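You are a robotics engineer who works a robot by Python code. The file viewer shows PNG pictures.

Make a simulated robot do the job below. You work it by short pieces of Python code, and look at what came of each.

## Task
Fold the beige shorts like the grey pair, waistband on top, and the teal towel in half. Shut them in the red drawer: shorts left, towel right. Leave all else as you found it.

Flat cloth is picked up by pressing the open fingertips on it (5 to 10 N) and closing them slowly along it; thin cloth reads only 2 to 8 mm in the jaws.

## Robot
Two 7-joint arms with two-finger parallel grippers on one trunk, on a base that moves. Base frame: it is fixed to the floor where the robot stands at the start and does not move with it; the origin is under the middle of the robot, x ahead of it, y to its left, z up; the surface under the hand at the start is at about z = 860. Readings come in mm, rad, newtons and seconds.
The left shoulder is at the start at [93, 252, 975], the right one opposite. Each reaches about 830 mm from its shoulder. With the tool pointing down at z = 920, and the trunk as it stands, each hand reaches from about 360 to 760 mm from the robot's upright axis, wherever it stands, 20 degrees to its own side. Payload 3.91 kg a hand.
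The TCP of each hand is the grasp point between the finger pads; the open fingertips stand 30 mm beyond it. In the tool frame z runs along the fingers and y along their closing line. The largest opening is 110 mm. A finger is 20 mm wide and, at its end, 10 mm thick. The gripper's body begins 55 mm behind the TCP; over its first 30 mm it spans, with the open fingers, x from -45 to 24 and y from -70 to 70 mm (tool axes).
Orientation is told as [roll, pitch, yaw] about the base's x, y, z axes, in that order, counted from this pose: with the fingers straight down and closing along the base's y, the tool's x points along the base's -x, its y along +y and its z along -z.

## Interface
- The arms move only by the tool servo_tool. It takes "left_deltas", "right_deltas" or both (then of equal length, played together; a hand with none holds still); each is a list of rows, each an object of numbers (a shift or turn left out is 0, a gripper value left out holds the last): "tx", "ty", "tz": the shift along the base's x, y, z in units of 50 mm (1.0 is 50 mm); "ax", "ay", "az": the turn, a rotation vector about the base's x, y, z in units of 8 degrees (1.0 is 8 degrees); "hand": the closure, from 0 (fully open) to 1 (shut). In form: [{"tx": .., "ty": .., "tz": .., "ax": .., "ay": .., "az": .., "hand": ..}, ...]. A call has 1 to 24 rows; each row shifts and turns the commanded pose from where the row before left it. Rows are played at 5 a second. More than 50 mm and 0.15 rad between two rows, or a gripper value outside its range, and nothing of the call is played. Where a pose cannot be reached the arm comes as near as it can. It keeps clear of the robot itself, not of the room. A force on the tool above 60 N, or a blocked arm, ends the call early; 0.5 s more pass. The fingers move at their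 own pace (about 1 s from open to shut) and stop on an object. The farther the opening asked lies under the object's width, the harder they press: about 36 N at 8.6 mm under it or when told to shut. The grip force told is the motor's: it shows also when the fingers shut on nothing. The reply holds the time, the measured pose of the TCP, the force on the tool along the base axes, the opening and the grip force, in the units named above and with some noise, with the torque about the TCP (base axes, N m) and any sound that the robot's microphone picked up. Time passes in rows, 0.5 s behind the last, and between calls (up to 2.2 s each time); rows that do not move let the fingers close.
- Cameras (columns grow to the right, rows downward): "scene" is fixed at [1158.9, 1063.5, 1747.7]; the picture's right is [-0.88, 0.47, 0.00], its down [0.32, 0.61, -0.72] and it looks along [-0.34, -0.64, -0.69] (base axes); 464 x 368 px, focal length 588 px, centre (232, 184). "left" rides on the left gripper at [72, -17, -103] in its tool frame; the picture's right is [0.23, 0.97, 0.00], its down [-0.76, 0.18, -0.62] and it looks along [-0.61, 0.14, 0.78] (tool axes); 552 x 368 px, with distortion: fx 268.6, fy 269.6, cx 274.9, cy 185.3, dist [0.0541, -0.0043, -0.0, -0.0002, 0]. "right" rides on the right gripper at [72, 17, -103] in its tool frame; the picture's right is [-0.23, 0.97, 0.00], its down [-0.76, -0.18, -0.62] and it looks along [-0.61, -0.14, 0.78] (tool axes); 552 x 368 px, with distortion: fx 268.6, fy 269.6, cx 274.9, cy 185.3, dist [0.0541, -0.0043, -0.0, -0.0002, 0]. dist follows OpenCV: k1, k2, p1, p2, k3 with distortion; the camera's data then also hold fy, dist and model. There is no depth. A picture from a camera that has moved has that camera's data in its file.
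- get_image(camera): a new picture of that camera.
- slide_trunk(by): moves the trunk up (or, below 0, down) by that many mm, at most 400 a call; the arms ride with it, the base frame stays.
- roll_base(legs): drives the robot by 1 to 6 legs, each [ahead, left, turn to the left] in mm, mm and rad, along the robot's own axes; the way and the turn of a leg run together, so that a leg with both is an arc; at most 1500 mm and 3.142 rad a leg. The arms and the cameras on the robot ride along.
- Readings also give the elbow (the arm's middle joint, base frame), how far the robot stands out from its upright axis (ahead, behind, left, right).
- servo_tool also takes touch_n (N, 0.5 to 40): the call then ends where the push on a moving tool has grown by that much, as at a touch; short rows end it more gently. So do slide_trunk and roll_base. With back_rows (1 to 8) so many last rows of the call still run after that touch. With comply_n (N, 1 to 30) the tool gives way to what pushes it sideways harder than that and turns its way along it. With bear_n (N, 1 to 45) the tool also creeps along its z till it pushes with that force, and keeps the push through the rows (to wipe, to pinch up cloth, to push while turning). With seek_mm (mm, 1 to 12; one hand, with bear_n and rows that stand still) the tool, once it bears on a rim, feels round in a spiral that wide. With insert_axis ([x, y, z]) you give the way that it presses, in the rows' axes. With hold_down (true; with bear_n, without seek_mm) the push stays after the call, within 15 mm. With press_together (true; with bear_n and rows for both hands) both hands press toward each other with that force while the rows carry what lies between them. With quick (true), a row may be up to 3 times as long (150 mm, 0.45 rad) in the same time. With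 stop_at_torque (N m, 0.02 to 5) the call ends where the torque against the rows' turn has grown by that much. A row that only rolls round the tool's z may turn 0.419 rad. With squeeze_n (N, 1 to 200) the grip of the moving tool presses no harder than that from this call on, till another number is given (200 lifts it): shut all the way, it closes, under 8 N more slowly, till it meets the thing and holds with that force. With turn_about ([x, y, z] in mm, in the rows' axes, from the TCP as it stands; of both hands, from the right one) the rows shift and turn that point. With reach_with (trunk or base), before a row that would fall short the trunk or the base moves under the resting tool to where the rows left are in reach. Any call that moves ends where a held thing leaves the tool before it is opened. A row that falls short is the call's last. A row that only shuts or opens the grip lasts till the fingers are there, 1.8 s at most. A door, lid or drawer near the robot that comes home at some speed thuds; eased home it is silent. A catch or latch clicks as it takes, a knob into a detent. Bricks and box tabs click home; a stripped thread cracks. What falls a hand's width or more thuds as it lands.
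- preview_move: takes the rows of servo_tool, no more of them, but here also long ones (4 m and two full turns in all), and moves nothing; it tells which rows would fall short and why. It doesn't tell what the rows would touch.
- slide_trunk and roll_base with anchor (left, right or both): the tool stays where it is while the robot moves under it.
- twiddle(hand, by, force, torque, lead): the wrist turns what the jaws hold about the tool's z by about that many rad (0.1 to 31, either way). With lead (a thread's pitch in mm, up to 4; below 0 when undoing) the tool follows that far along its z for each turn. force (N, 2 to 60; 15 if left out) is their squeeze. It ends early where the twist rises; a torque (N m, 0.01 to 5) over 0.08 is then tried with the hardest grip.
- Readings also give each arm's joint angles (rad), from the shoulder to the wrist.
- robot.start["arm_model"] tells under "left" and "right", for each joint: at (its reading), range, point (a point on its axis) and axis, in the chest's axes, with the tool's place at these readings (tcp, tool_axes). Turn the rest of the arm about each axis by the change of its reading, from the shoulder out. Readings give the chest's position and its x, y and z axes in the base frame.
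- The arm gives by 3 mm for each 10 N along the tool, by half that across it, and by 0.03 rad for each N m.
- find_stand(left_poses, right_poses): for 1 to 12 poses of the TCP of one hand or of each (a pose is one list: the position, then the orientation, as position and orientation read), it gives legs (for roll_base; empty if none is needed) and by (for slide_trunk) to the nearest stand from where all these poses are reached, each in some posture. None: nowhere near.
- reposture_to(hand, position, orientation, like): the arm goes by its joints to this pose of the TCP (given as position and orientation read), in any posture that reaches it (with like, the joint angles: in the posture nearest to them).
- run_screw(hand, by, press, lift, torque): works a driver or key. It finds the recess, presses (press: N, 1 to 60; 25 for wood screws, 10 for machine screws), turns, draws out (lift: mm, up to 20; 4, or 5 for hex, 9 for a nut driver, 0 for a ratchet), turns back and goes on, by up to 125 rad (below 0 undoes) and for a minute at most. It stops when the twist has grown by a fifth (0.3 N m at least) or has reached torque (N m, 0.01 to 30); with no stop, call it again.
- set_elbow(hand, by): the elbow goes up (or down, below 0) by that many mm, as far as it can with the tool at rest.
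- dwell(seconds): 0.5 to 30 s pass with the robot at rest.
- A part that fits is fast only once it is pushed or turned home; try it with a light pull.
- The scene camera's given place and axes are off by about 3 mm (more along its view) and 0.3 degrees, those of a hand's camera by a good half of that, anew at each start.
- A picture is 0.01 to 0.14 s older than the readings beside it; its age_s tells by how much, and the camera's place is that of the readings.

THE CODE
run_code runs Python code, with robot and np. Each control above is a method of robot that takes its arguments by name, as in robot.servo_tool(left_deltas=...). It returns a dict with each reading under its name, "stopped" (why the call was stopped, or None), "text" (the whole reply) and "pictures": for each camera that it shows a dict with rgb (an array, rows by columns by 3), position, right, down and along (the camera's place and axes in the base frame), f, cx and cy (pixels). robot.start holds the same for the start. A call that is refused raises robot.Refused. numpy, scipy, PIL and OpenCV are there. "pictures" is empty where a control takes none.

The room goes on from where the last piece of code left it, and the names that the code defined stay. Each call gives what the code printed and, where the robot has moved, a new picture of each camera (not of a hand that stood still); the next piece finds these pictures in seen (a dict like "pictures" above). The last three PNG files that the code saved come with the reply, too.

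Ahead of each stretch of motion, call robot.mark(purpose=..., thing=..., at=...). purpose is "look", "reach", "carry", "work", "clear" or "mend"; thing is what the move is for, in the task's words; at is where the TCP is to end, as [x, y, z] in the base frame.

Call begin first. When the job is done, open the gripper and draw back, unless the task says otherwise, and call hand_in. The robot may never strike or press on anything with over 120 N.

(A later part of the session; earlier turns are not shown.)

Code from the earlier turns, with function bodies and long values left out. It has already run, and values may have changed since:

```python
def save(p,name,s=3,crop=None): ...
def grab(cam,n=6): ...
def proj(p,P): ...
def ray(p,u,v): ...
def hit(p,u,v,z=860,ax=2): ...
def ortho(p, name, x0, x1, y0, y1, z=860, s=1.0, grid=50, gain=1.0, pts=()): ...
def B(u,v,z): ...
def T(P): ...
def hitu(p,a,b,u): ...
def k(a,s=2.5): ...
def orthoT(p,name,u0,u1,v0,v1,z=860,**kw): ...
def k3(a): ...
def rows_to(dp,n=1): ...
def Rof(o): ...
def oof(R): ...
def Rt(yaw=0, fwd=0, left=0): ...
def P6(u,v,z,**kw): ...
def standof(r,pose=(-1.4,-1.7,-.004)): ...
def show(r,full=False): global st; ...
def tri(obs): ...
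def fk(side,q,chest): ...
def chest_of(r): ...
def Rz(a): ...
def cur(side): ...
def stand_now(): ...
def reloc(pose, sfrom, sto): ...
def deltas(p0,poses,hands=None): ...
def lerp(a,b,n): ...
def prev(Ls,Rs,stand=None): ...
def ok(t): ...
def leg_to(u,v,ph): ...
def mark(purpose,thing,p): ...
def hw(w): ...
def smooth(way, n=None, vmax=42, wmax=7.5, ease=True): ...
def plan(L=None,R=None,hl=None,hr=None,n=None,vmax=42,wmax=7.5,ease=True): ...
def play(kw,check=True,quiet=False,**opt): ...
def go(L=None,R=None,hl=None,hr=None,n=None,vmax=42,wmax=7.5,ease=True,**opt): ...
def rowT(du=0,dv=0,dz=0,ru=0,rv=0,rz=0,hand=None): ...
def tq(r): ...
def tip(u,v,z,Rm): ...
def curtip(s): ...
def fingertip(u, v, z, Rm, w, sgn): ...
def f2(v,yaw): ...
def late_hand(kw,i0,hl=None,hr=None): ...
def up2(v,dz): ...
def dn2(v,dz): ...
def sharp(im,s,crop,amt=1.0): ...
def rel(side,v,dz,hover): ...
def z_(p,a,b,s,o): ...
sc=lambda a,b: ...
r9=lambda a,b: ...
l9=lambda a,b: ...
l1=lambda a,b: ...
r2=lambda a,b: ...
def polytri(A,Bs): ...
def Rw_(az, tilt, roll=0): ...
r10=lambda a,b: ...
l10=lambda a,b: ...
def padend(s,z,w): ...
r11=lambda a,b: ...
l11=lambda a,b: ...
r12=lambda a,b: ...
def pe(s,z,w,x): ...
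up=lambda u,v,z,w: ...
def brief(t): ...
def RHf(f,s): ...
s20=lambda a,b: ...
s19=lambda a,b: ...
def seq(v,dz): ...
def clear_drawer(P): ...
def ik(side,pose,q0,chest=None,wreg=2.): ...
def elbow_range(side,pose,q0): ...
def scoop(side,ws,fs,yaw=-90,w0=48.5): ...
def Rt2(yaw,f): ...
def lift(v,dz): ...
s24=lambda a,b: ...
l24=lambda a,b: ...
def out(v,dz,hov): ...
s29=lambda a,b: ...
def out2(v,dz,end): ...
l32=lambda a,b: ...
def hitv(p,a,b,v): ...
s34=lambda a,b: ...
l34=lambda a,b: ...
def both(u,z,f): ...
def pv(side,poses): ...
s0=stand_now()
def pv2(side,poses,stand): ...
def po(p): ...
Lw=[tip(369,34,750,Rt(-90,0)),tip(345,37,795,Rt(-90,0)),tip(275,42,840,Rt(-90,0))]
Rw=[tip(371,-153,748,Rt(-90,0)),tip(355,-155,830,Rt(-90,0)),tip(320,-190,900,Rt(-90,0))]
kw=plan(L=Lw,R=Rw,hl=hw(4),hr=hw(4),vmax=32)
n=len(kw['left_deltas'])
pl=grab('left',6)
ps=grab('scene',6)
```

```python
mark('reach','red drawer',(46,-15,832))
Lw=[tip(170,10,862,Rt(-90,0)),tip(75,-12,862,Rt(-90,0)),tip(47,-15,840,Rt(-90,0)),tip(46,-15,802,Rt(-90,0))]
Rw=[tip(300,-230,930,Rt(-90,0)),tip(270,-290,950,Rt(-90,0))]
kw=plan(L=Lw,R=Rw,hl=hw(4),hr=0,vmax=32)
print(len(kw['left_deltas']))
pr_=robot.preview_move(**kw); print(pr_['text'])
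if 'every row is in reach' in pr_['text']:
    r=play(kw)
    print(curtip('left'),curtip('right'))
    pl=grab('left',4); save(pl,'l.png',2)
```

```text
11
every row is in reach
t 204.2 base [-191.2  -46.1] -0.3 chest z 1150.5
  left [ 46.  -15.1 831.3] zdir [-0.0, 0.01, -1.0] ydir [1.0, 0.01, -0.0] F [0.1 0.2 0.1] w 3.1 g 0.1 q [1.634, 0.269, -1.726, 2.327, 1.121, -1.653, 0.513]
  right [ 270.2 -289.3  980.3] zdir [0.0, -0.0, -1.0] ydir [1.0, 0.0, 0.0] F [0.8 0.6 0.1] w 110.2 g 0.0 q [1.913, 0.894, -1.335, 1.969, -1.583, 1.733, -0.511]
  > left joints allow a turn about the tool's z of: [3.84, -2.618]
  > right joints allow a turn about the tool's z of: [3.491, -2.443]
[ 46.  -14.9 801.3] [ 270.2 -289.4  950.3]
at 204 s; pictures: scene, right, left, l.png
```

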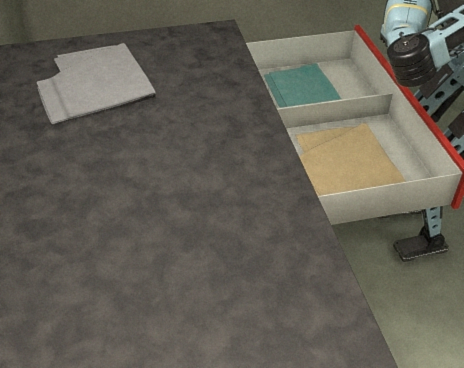

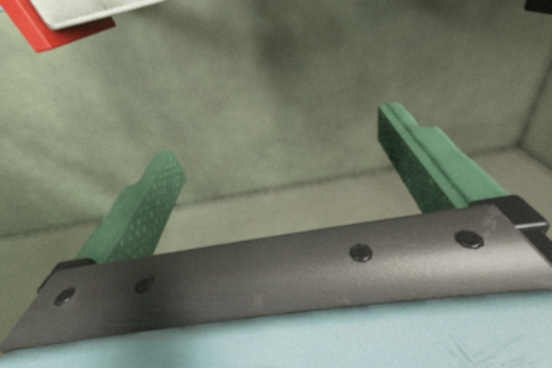

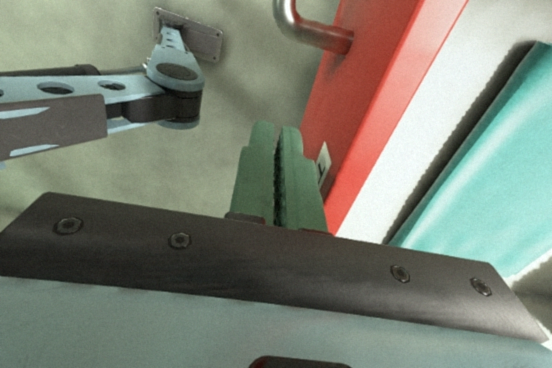

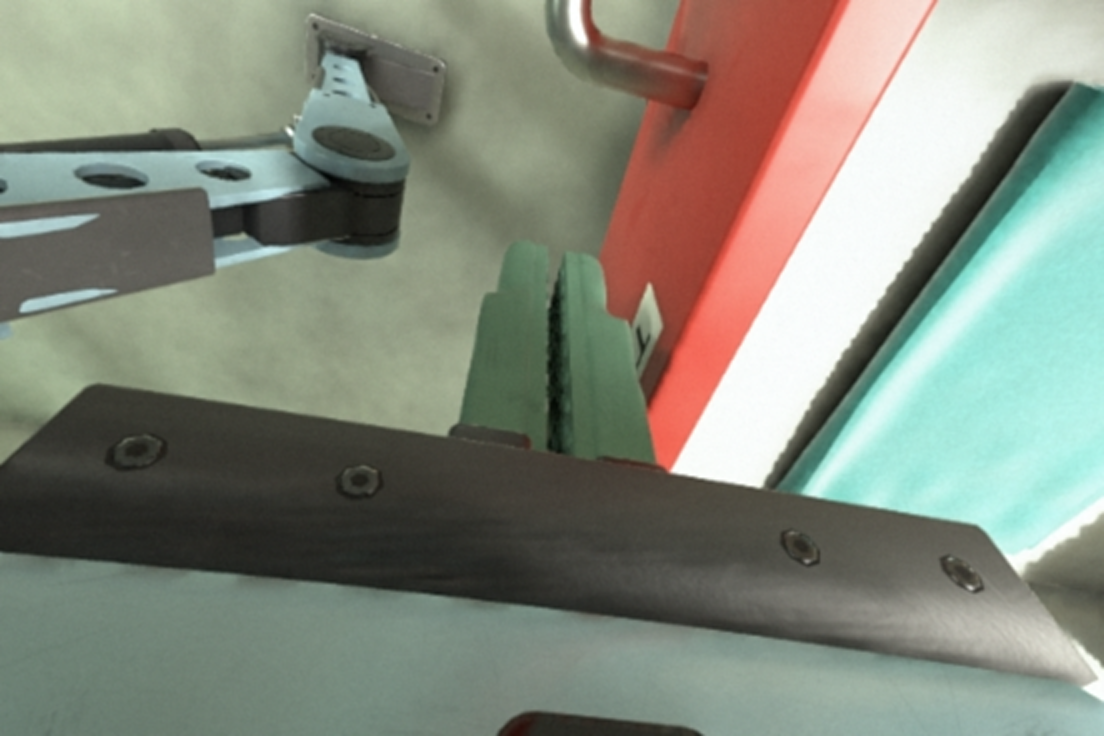

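```python
mark('work','red drawer',(415,-15,820))
steps=[7,8,12,20,28,34,36,36,36,36,34,30,26,20,14,9]
us=46+np.cumsum(steps); print(us)
P=[tip(u,-15,float(np.interp(u,[46,200,430],[801,798,795])),Rt(-90,float(np.interp(u,[60,120,350,430],[0,4,30,35])))) for u in us]
rows=deltas(cur('left'),P)
for x in rows: x['hand']=hw(4)
r=play(dict(left_deltas=rows))
print(curtip('left'))
pl=grab('left',4); save(pl,'l.png',2)
```

```text
[ 53  61  73  93 121 155 191 227 263 299 333 363 389 409 423 432]
t 207.8 base [-191.2  -46.1] -0.3 chest z 1151.3
  left [412.1 -13.9 821.8] zdir [0.57, -0.0, -0.82] ydir [0.82, -0.0, 0.57] F [-9.4  3.1  2.7] w 2.4 g 0.1 q [1.794, 0.253, -1.747, 1.47, 0.742, -1.192, -0.106]
  right [ 269.5 -289.1  980.5] zdir [0.0, -0.0, -1.0] ydir [1.0, 0.0, 0.0] F [0.7 1.  0. ] w 110.2 g 0.1 q [1.911, 0.894, -1.337, 1.967, -1.585, 1.731, -0.511]
  > left joints allow a turn about the tool's z of: [3.316, -4.189]
[429.  -14.  797.1]
at 208 s; pictures: scene, left, l.png
```

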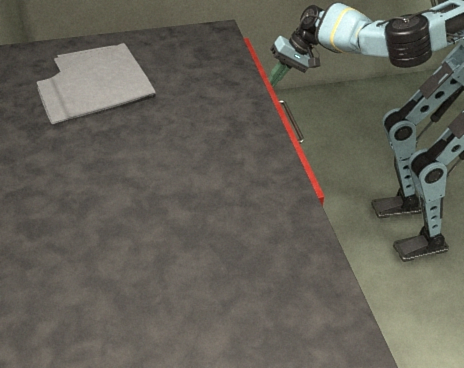

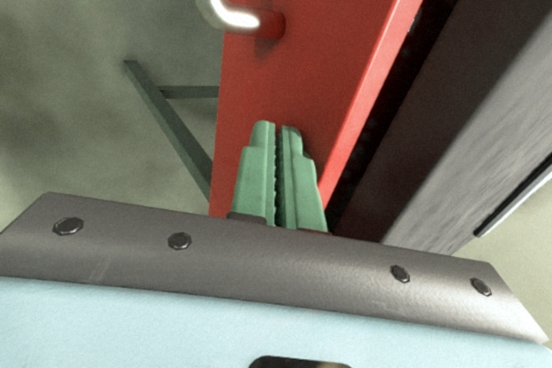

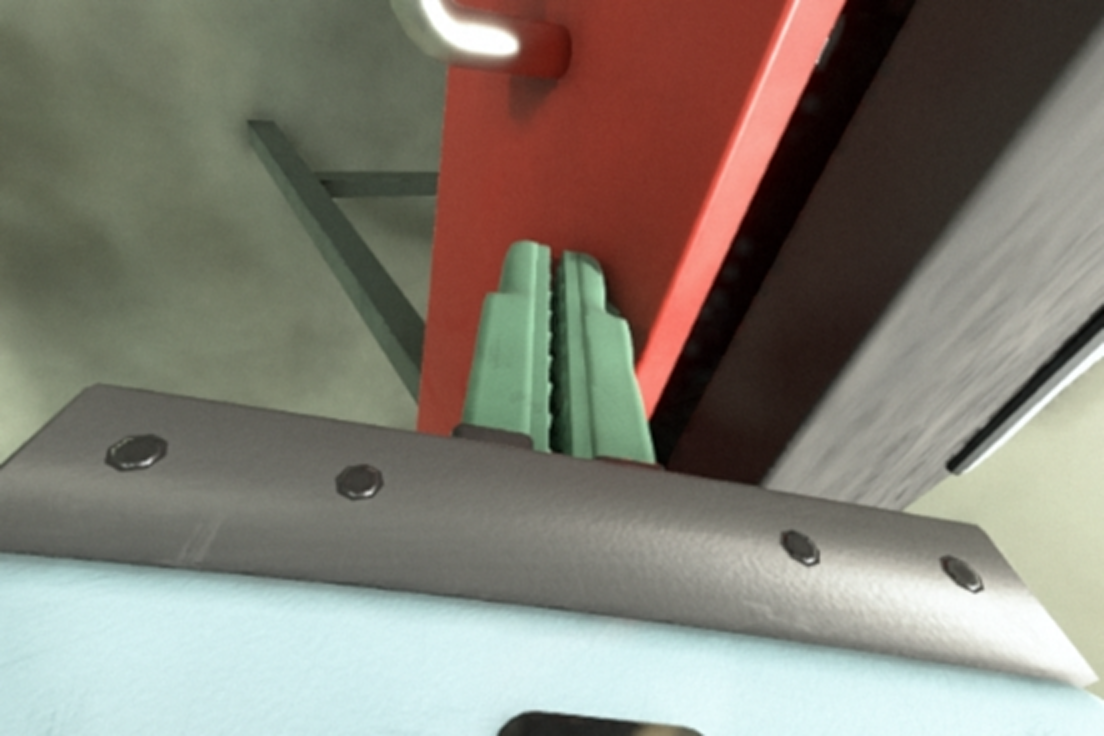

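```python
mark('work','red drawer',(446,-15,820))
rows=[rowT(du=d,hand=hw(4)) for d in (5,5,5,5,4,4,3,3,3,3,3,3,2,2)]
r=play(dict(left_deltas=rows),touch_n=12)
print(r['stopped']); print([l for l in r['text'].split('\n') if 'sound' in l.lower() or 'heard' in l.lower()])
print(curtip('left'))
pl=grab('left',4); save(pl,'l.png',2)
```

```text
STOPPED: stopped in row 11 (left hand): the force on the tool changed by as much as was asked; the commanded pose now lies on the row's line, as far along as the tool got
t 210.5 base [-191.2  -46.1] -0.4 chest z 1151.3
  left [446.1 -13.7 821.7] zdir [0.57, 0.0, -0.82] ydir [0.82, -0.0, 0.57] F [-6.2  2.8  3. ] w 2.7 g 0.0 q [1.789, 0.206, -1.721, 1.309, 0.78, -1.129, -0.209]
  right [ 269.5 -289.2  980.6] zdir [-0.0, -0.0, -1.0] ydir [1.0, -0.0, 0.0] F [0.7 0.8 0.3] w 110.2 g 0.1 q [1.911, 0.894, -1.337, 1.967, -1.585, 1.731, -0.511]
  > left joints allow a turn about the tool's z of: [3.142, -4.189]
  > heard: thud
  > stopped in row 11 (left hand): the force on the tool changed by as much as was asked; the commanded pose now lies on the row's line, as far along as the tool got
stopped in row 11 (left hand): the force on the tool changed by as much as was asked; the commanded pose now lies on the row's line, as far along as the tool got
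['heard: thud']
[463.1 -13.6 797. ]
at 210 s; pictures: scene, left, l.png
```

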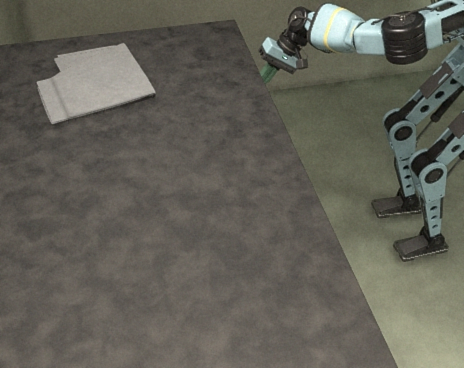

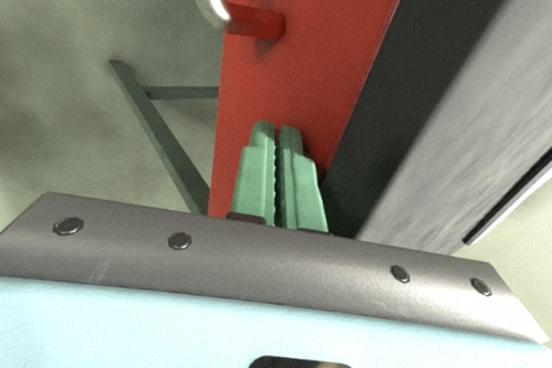

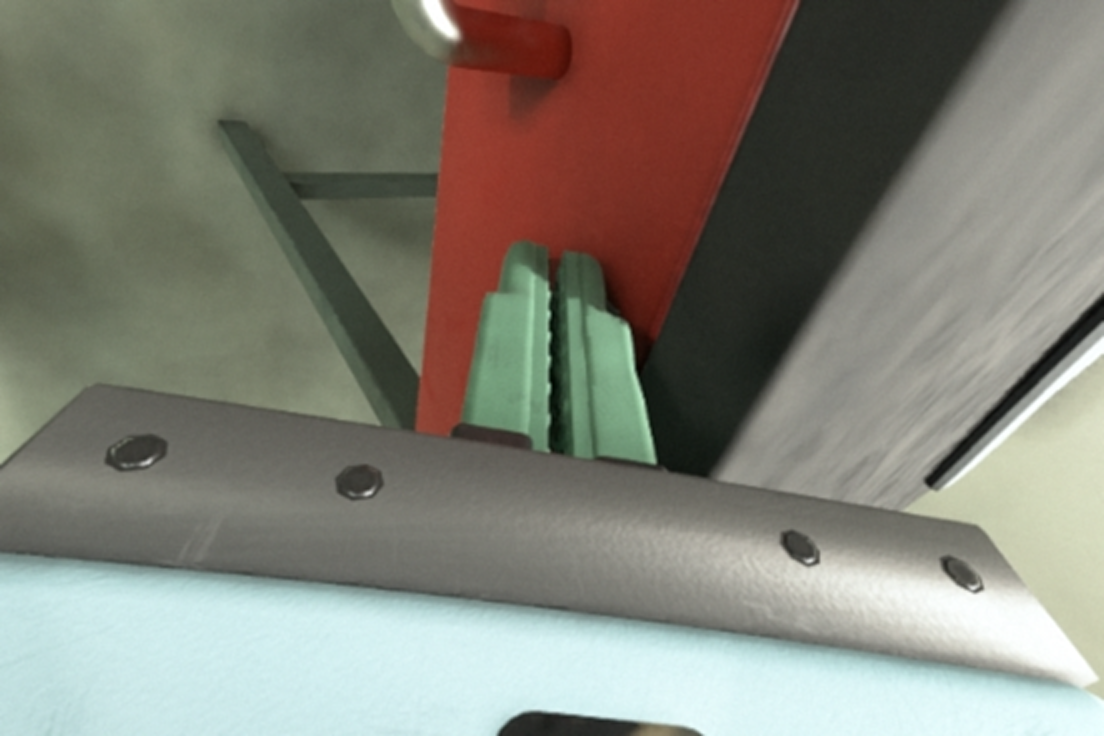

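```python
mark('clear','red drawer',(295,90,955))
Lw=[tip(425,-8,812,Rt(-90,32)),tip(360,35,865,Rt(-90,22)),tip(300,90,925,Rt(-90,12))]
kw=plan(L=Lw,hl=0,vmax=36)
n=len(kw['left_deltas'])
for i,row in enumerate(kw['left_deltas']):
    row['hand']=float(np.interp(i,[0,1,n-1],[hw(4),hw(4),0.0]))
r=play(kw)
print(curtip('left'),curtip('right'))
pl=grab('left',4); save(pl,'l.png',2)
ps=grab('scene',4); save(ps,'s.png',2)
p0=robot.start['pictures']['scene']; save(p0,'s0.png',2)
```

```text
t 212.9 base [-191.2  -46.1] -0.3 chest z 1151.1
  left [296.1  89.6 953.2] zdir [0.22, -0.01, -0.98] ydir [0.98, -0.0, 0.22] F [-0.1  0.3 -0.1] w 110.2 g 0.0 q [1.986, 0.649, -1.531, 1.979, 1.333, -1.538, -0.241]
  right [ 270.2 -289.3  980.2] zdir [-0.0, -0.0, -1.0] ydir [1.0, -0.0, -0.0] F [0.8 0.6 0.3] w 110.2 g 0.1 q [1.911, 0.894, -1.337, 1.969, -1.585, 1.731, -0.511]
  > left joints allow a turn about the tool's z of: [2.793, -3.316]
[302.6  89.4 923.9] [ 270.1 -289.4  950.2]
at 213 s; pictures: scene, left, l.png, s.png, s0.png
```

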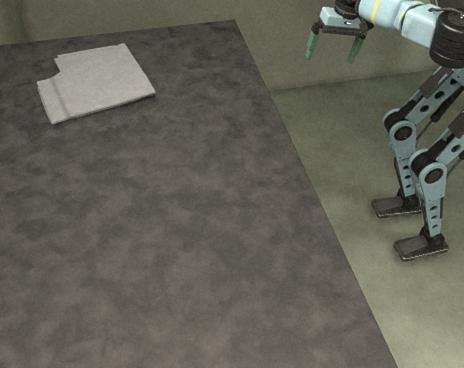

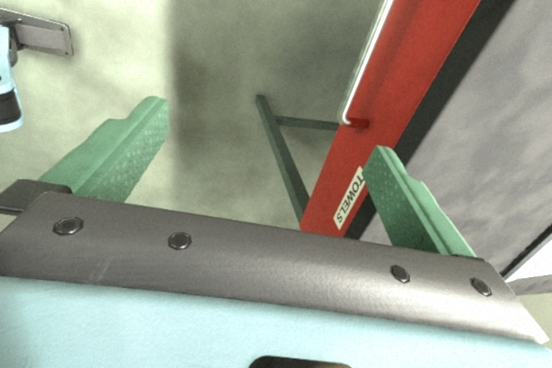

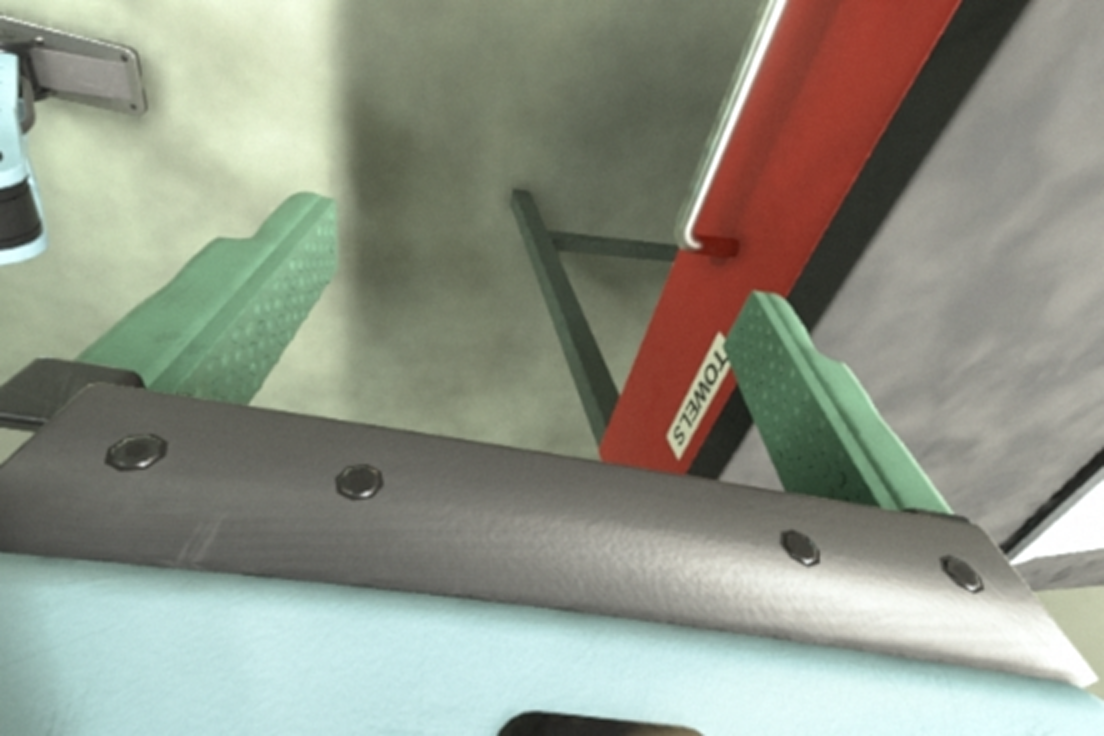

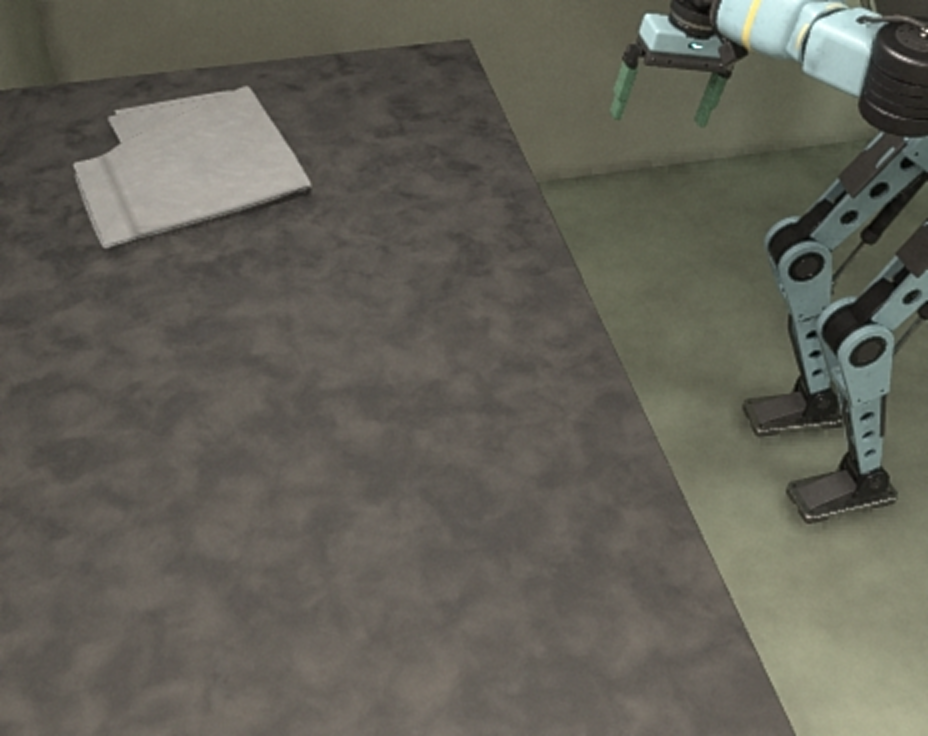

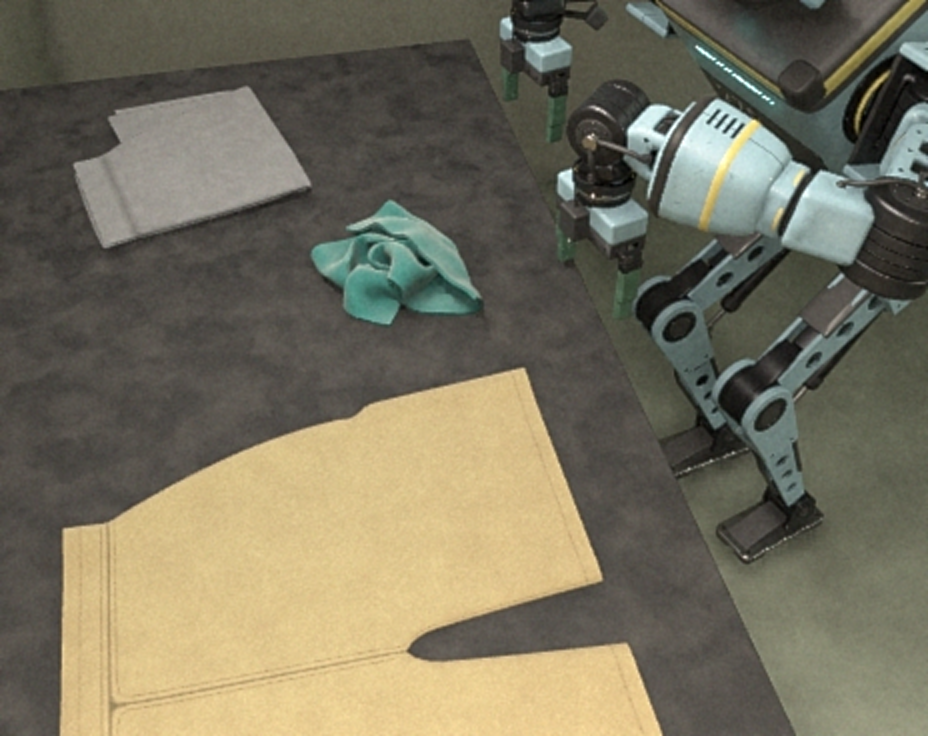

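```python
for x,y in ((352,100),(366,60),(382,14)):
    print(hit(pl,x,y,760))
print('post on front', hit(pl,368,124,760))
```

```text
[445.1 -57.7 760. ]
[453.4 -13.1 760. ]
[461.   28.6 760. ]
post on front [474.  -94.9 760. ]
at 213 s; pictures: none, as the robot has not moved
```

Request:
hand_in()

```text
Handed in.
```

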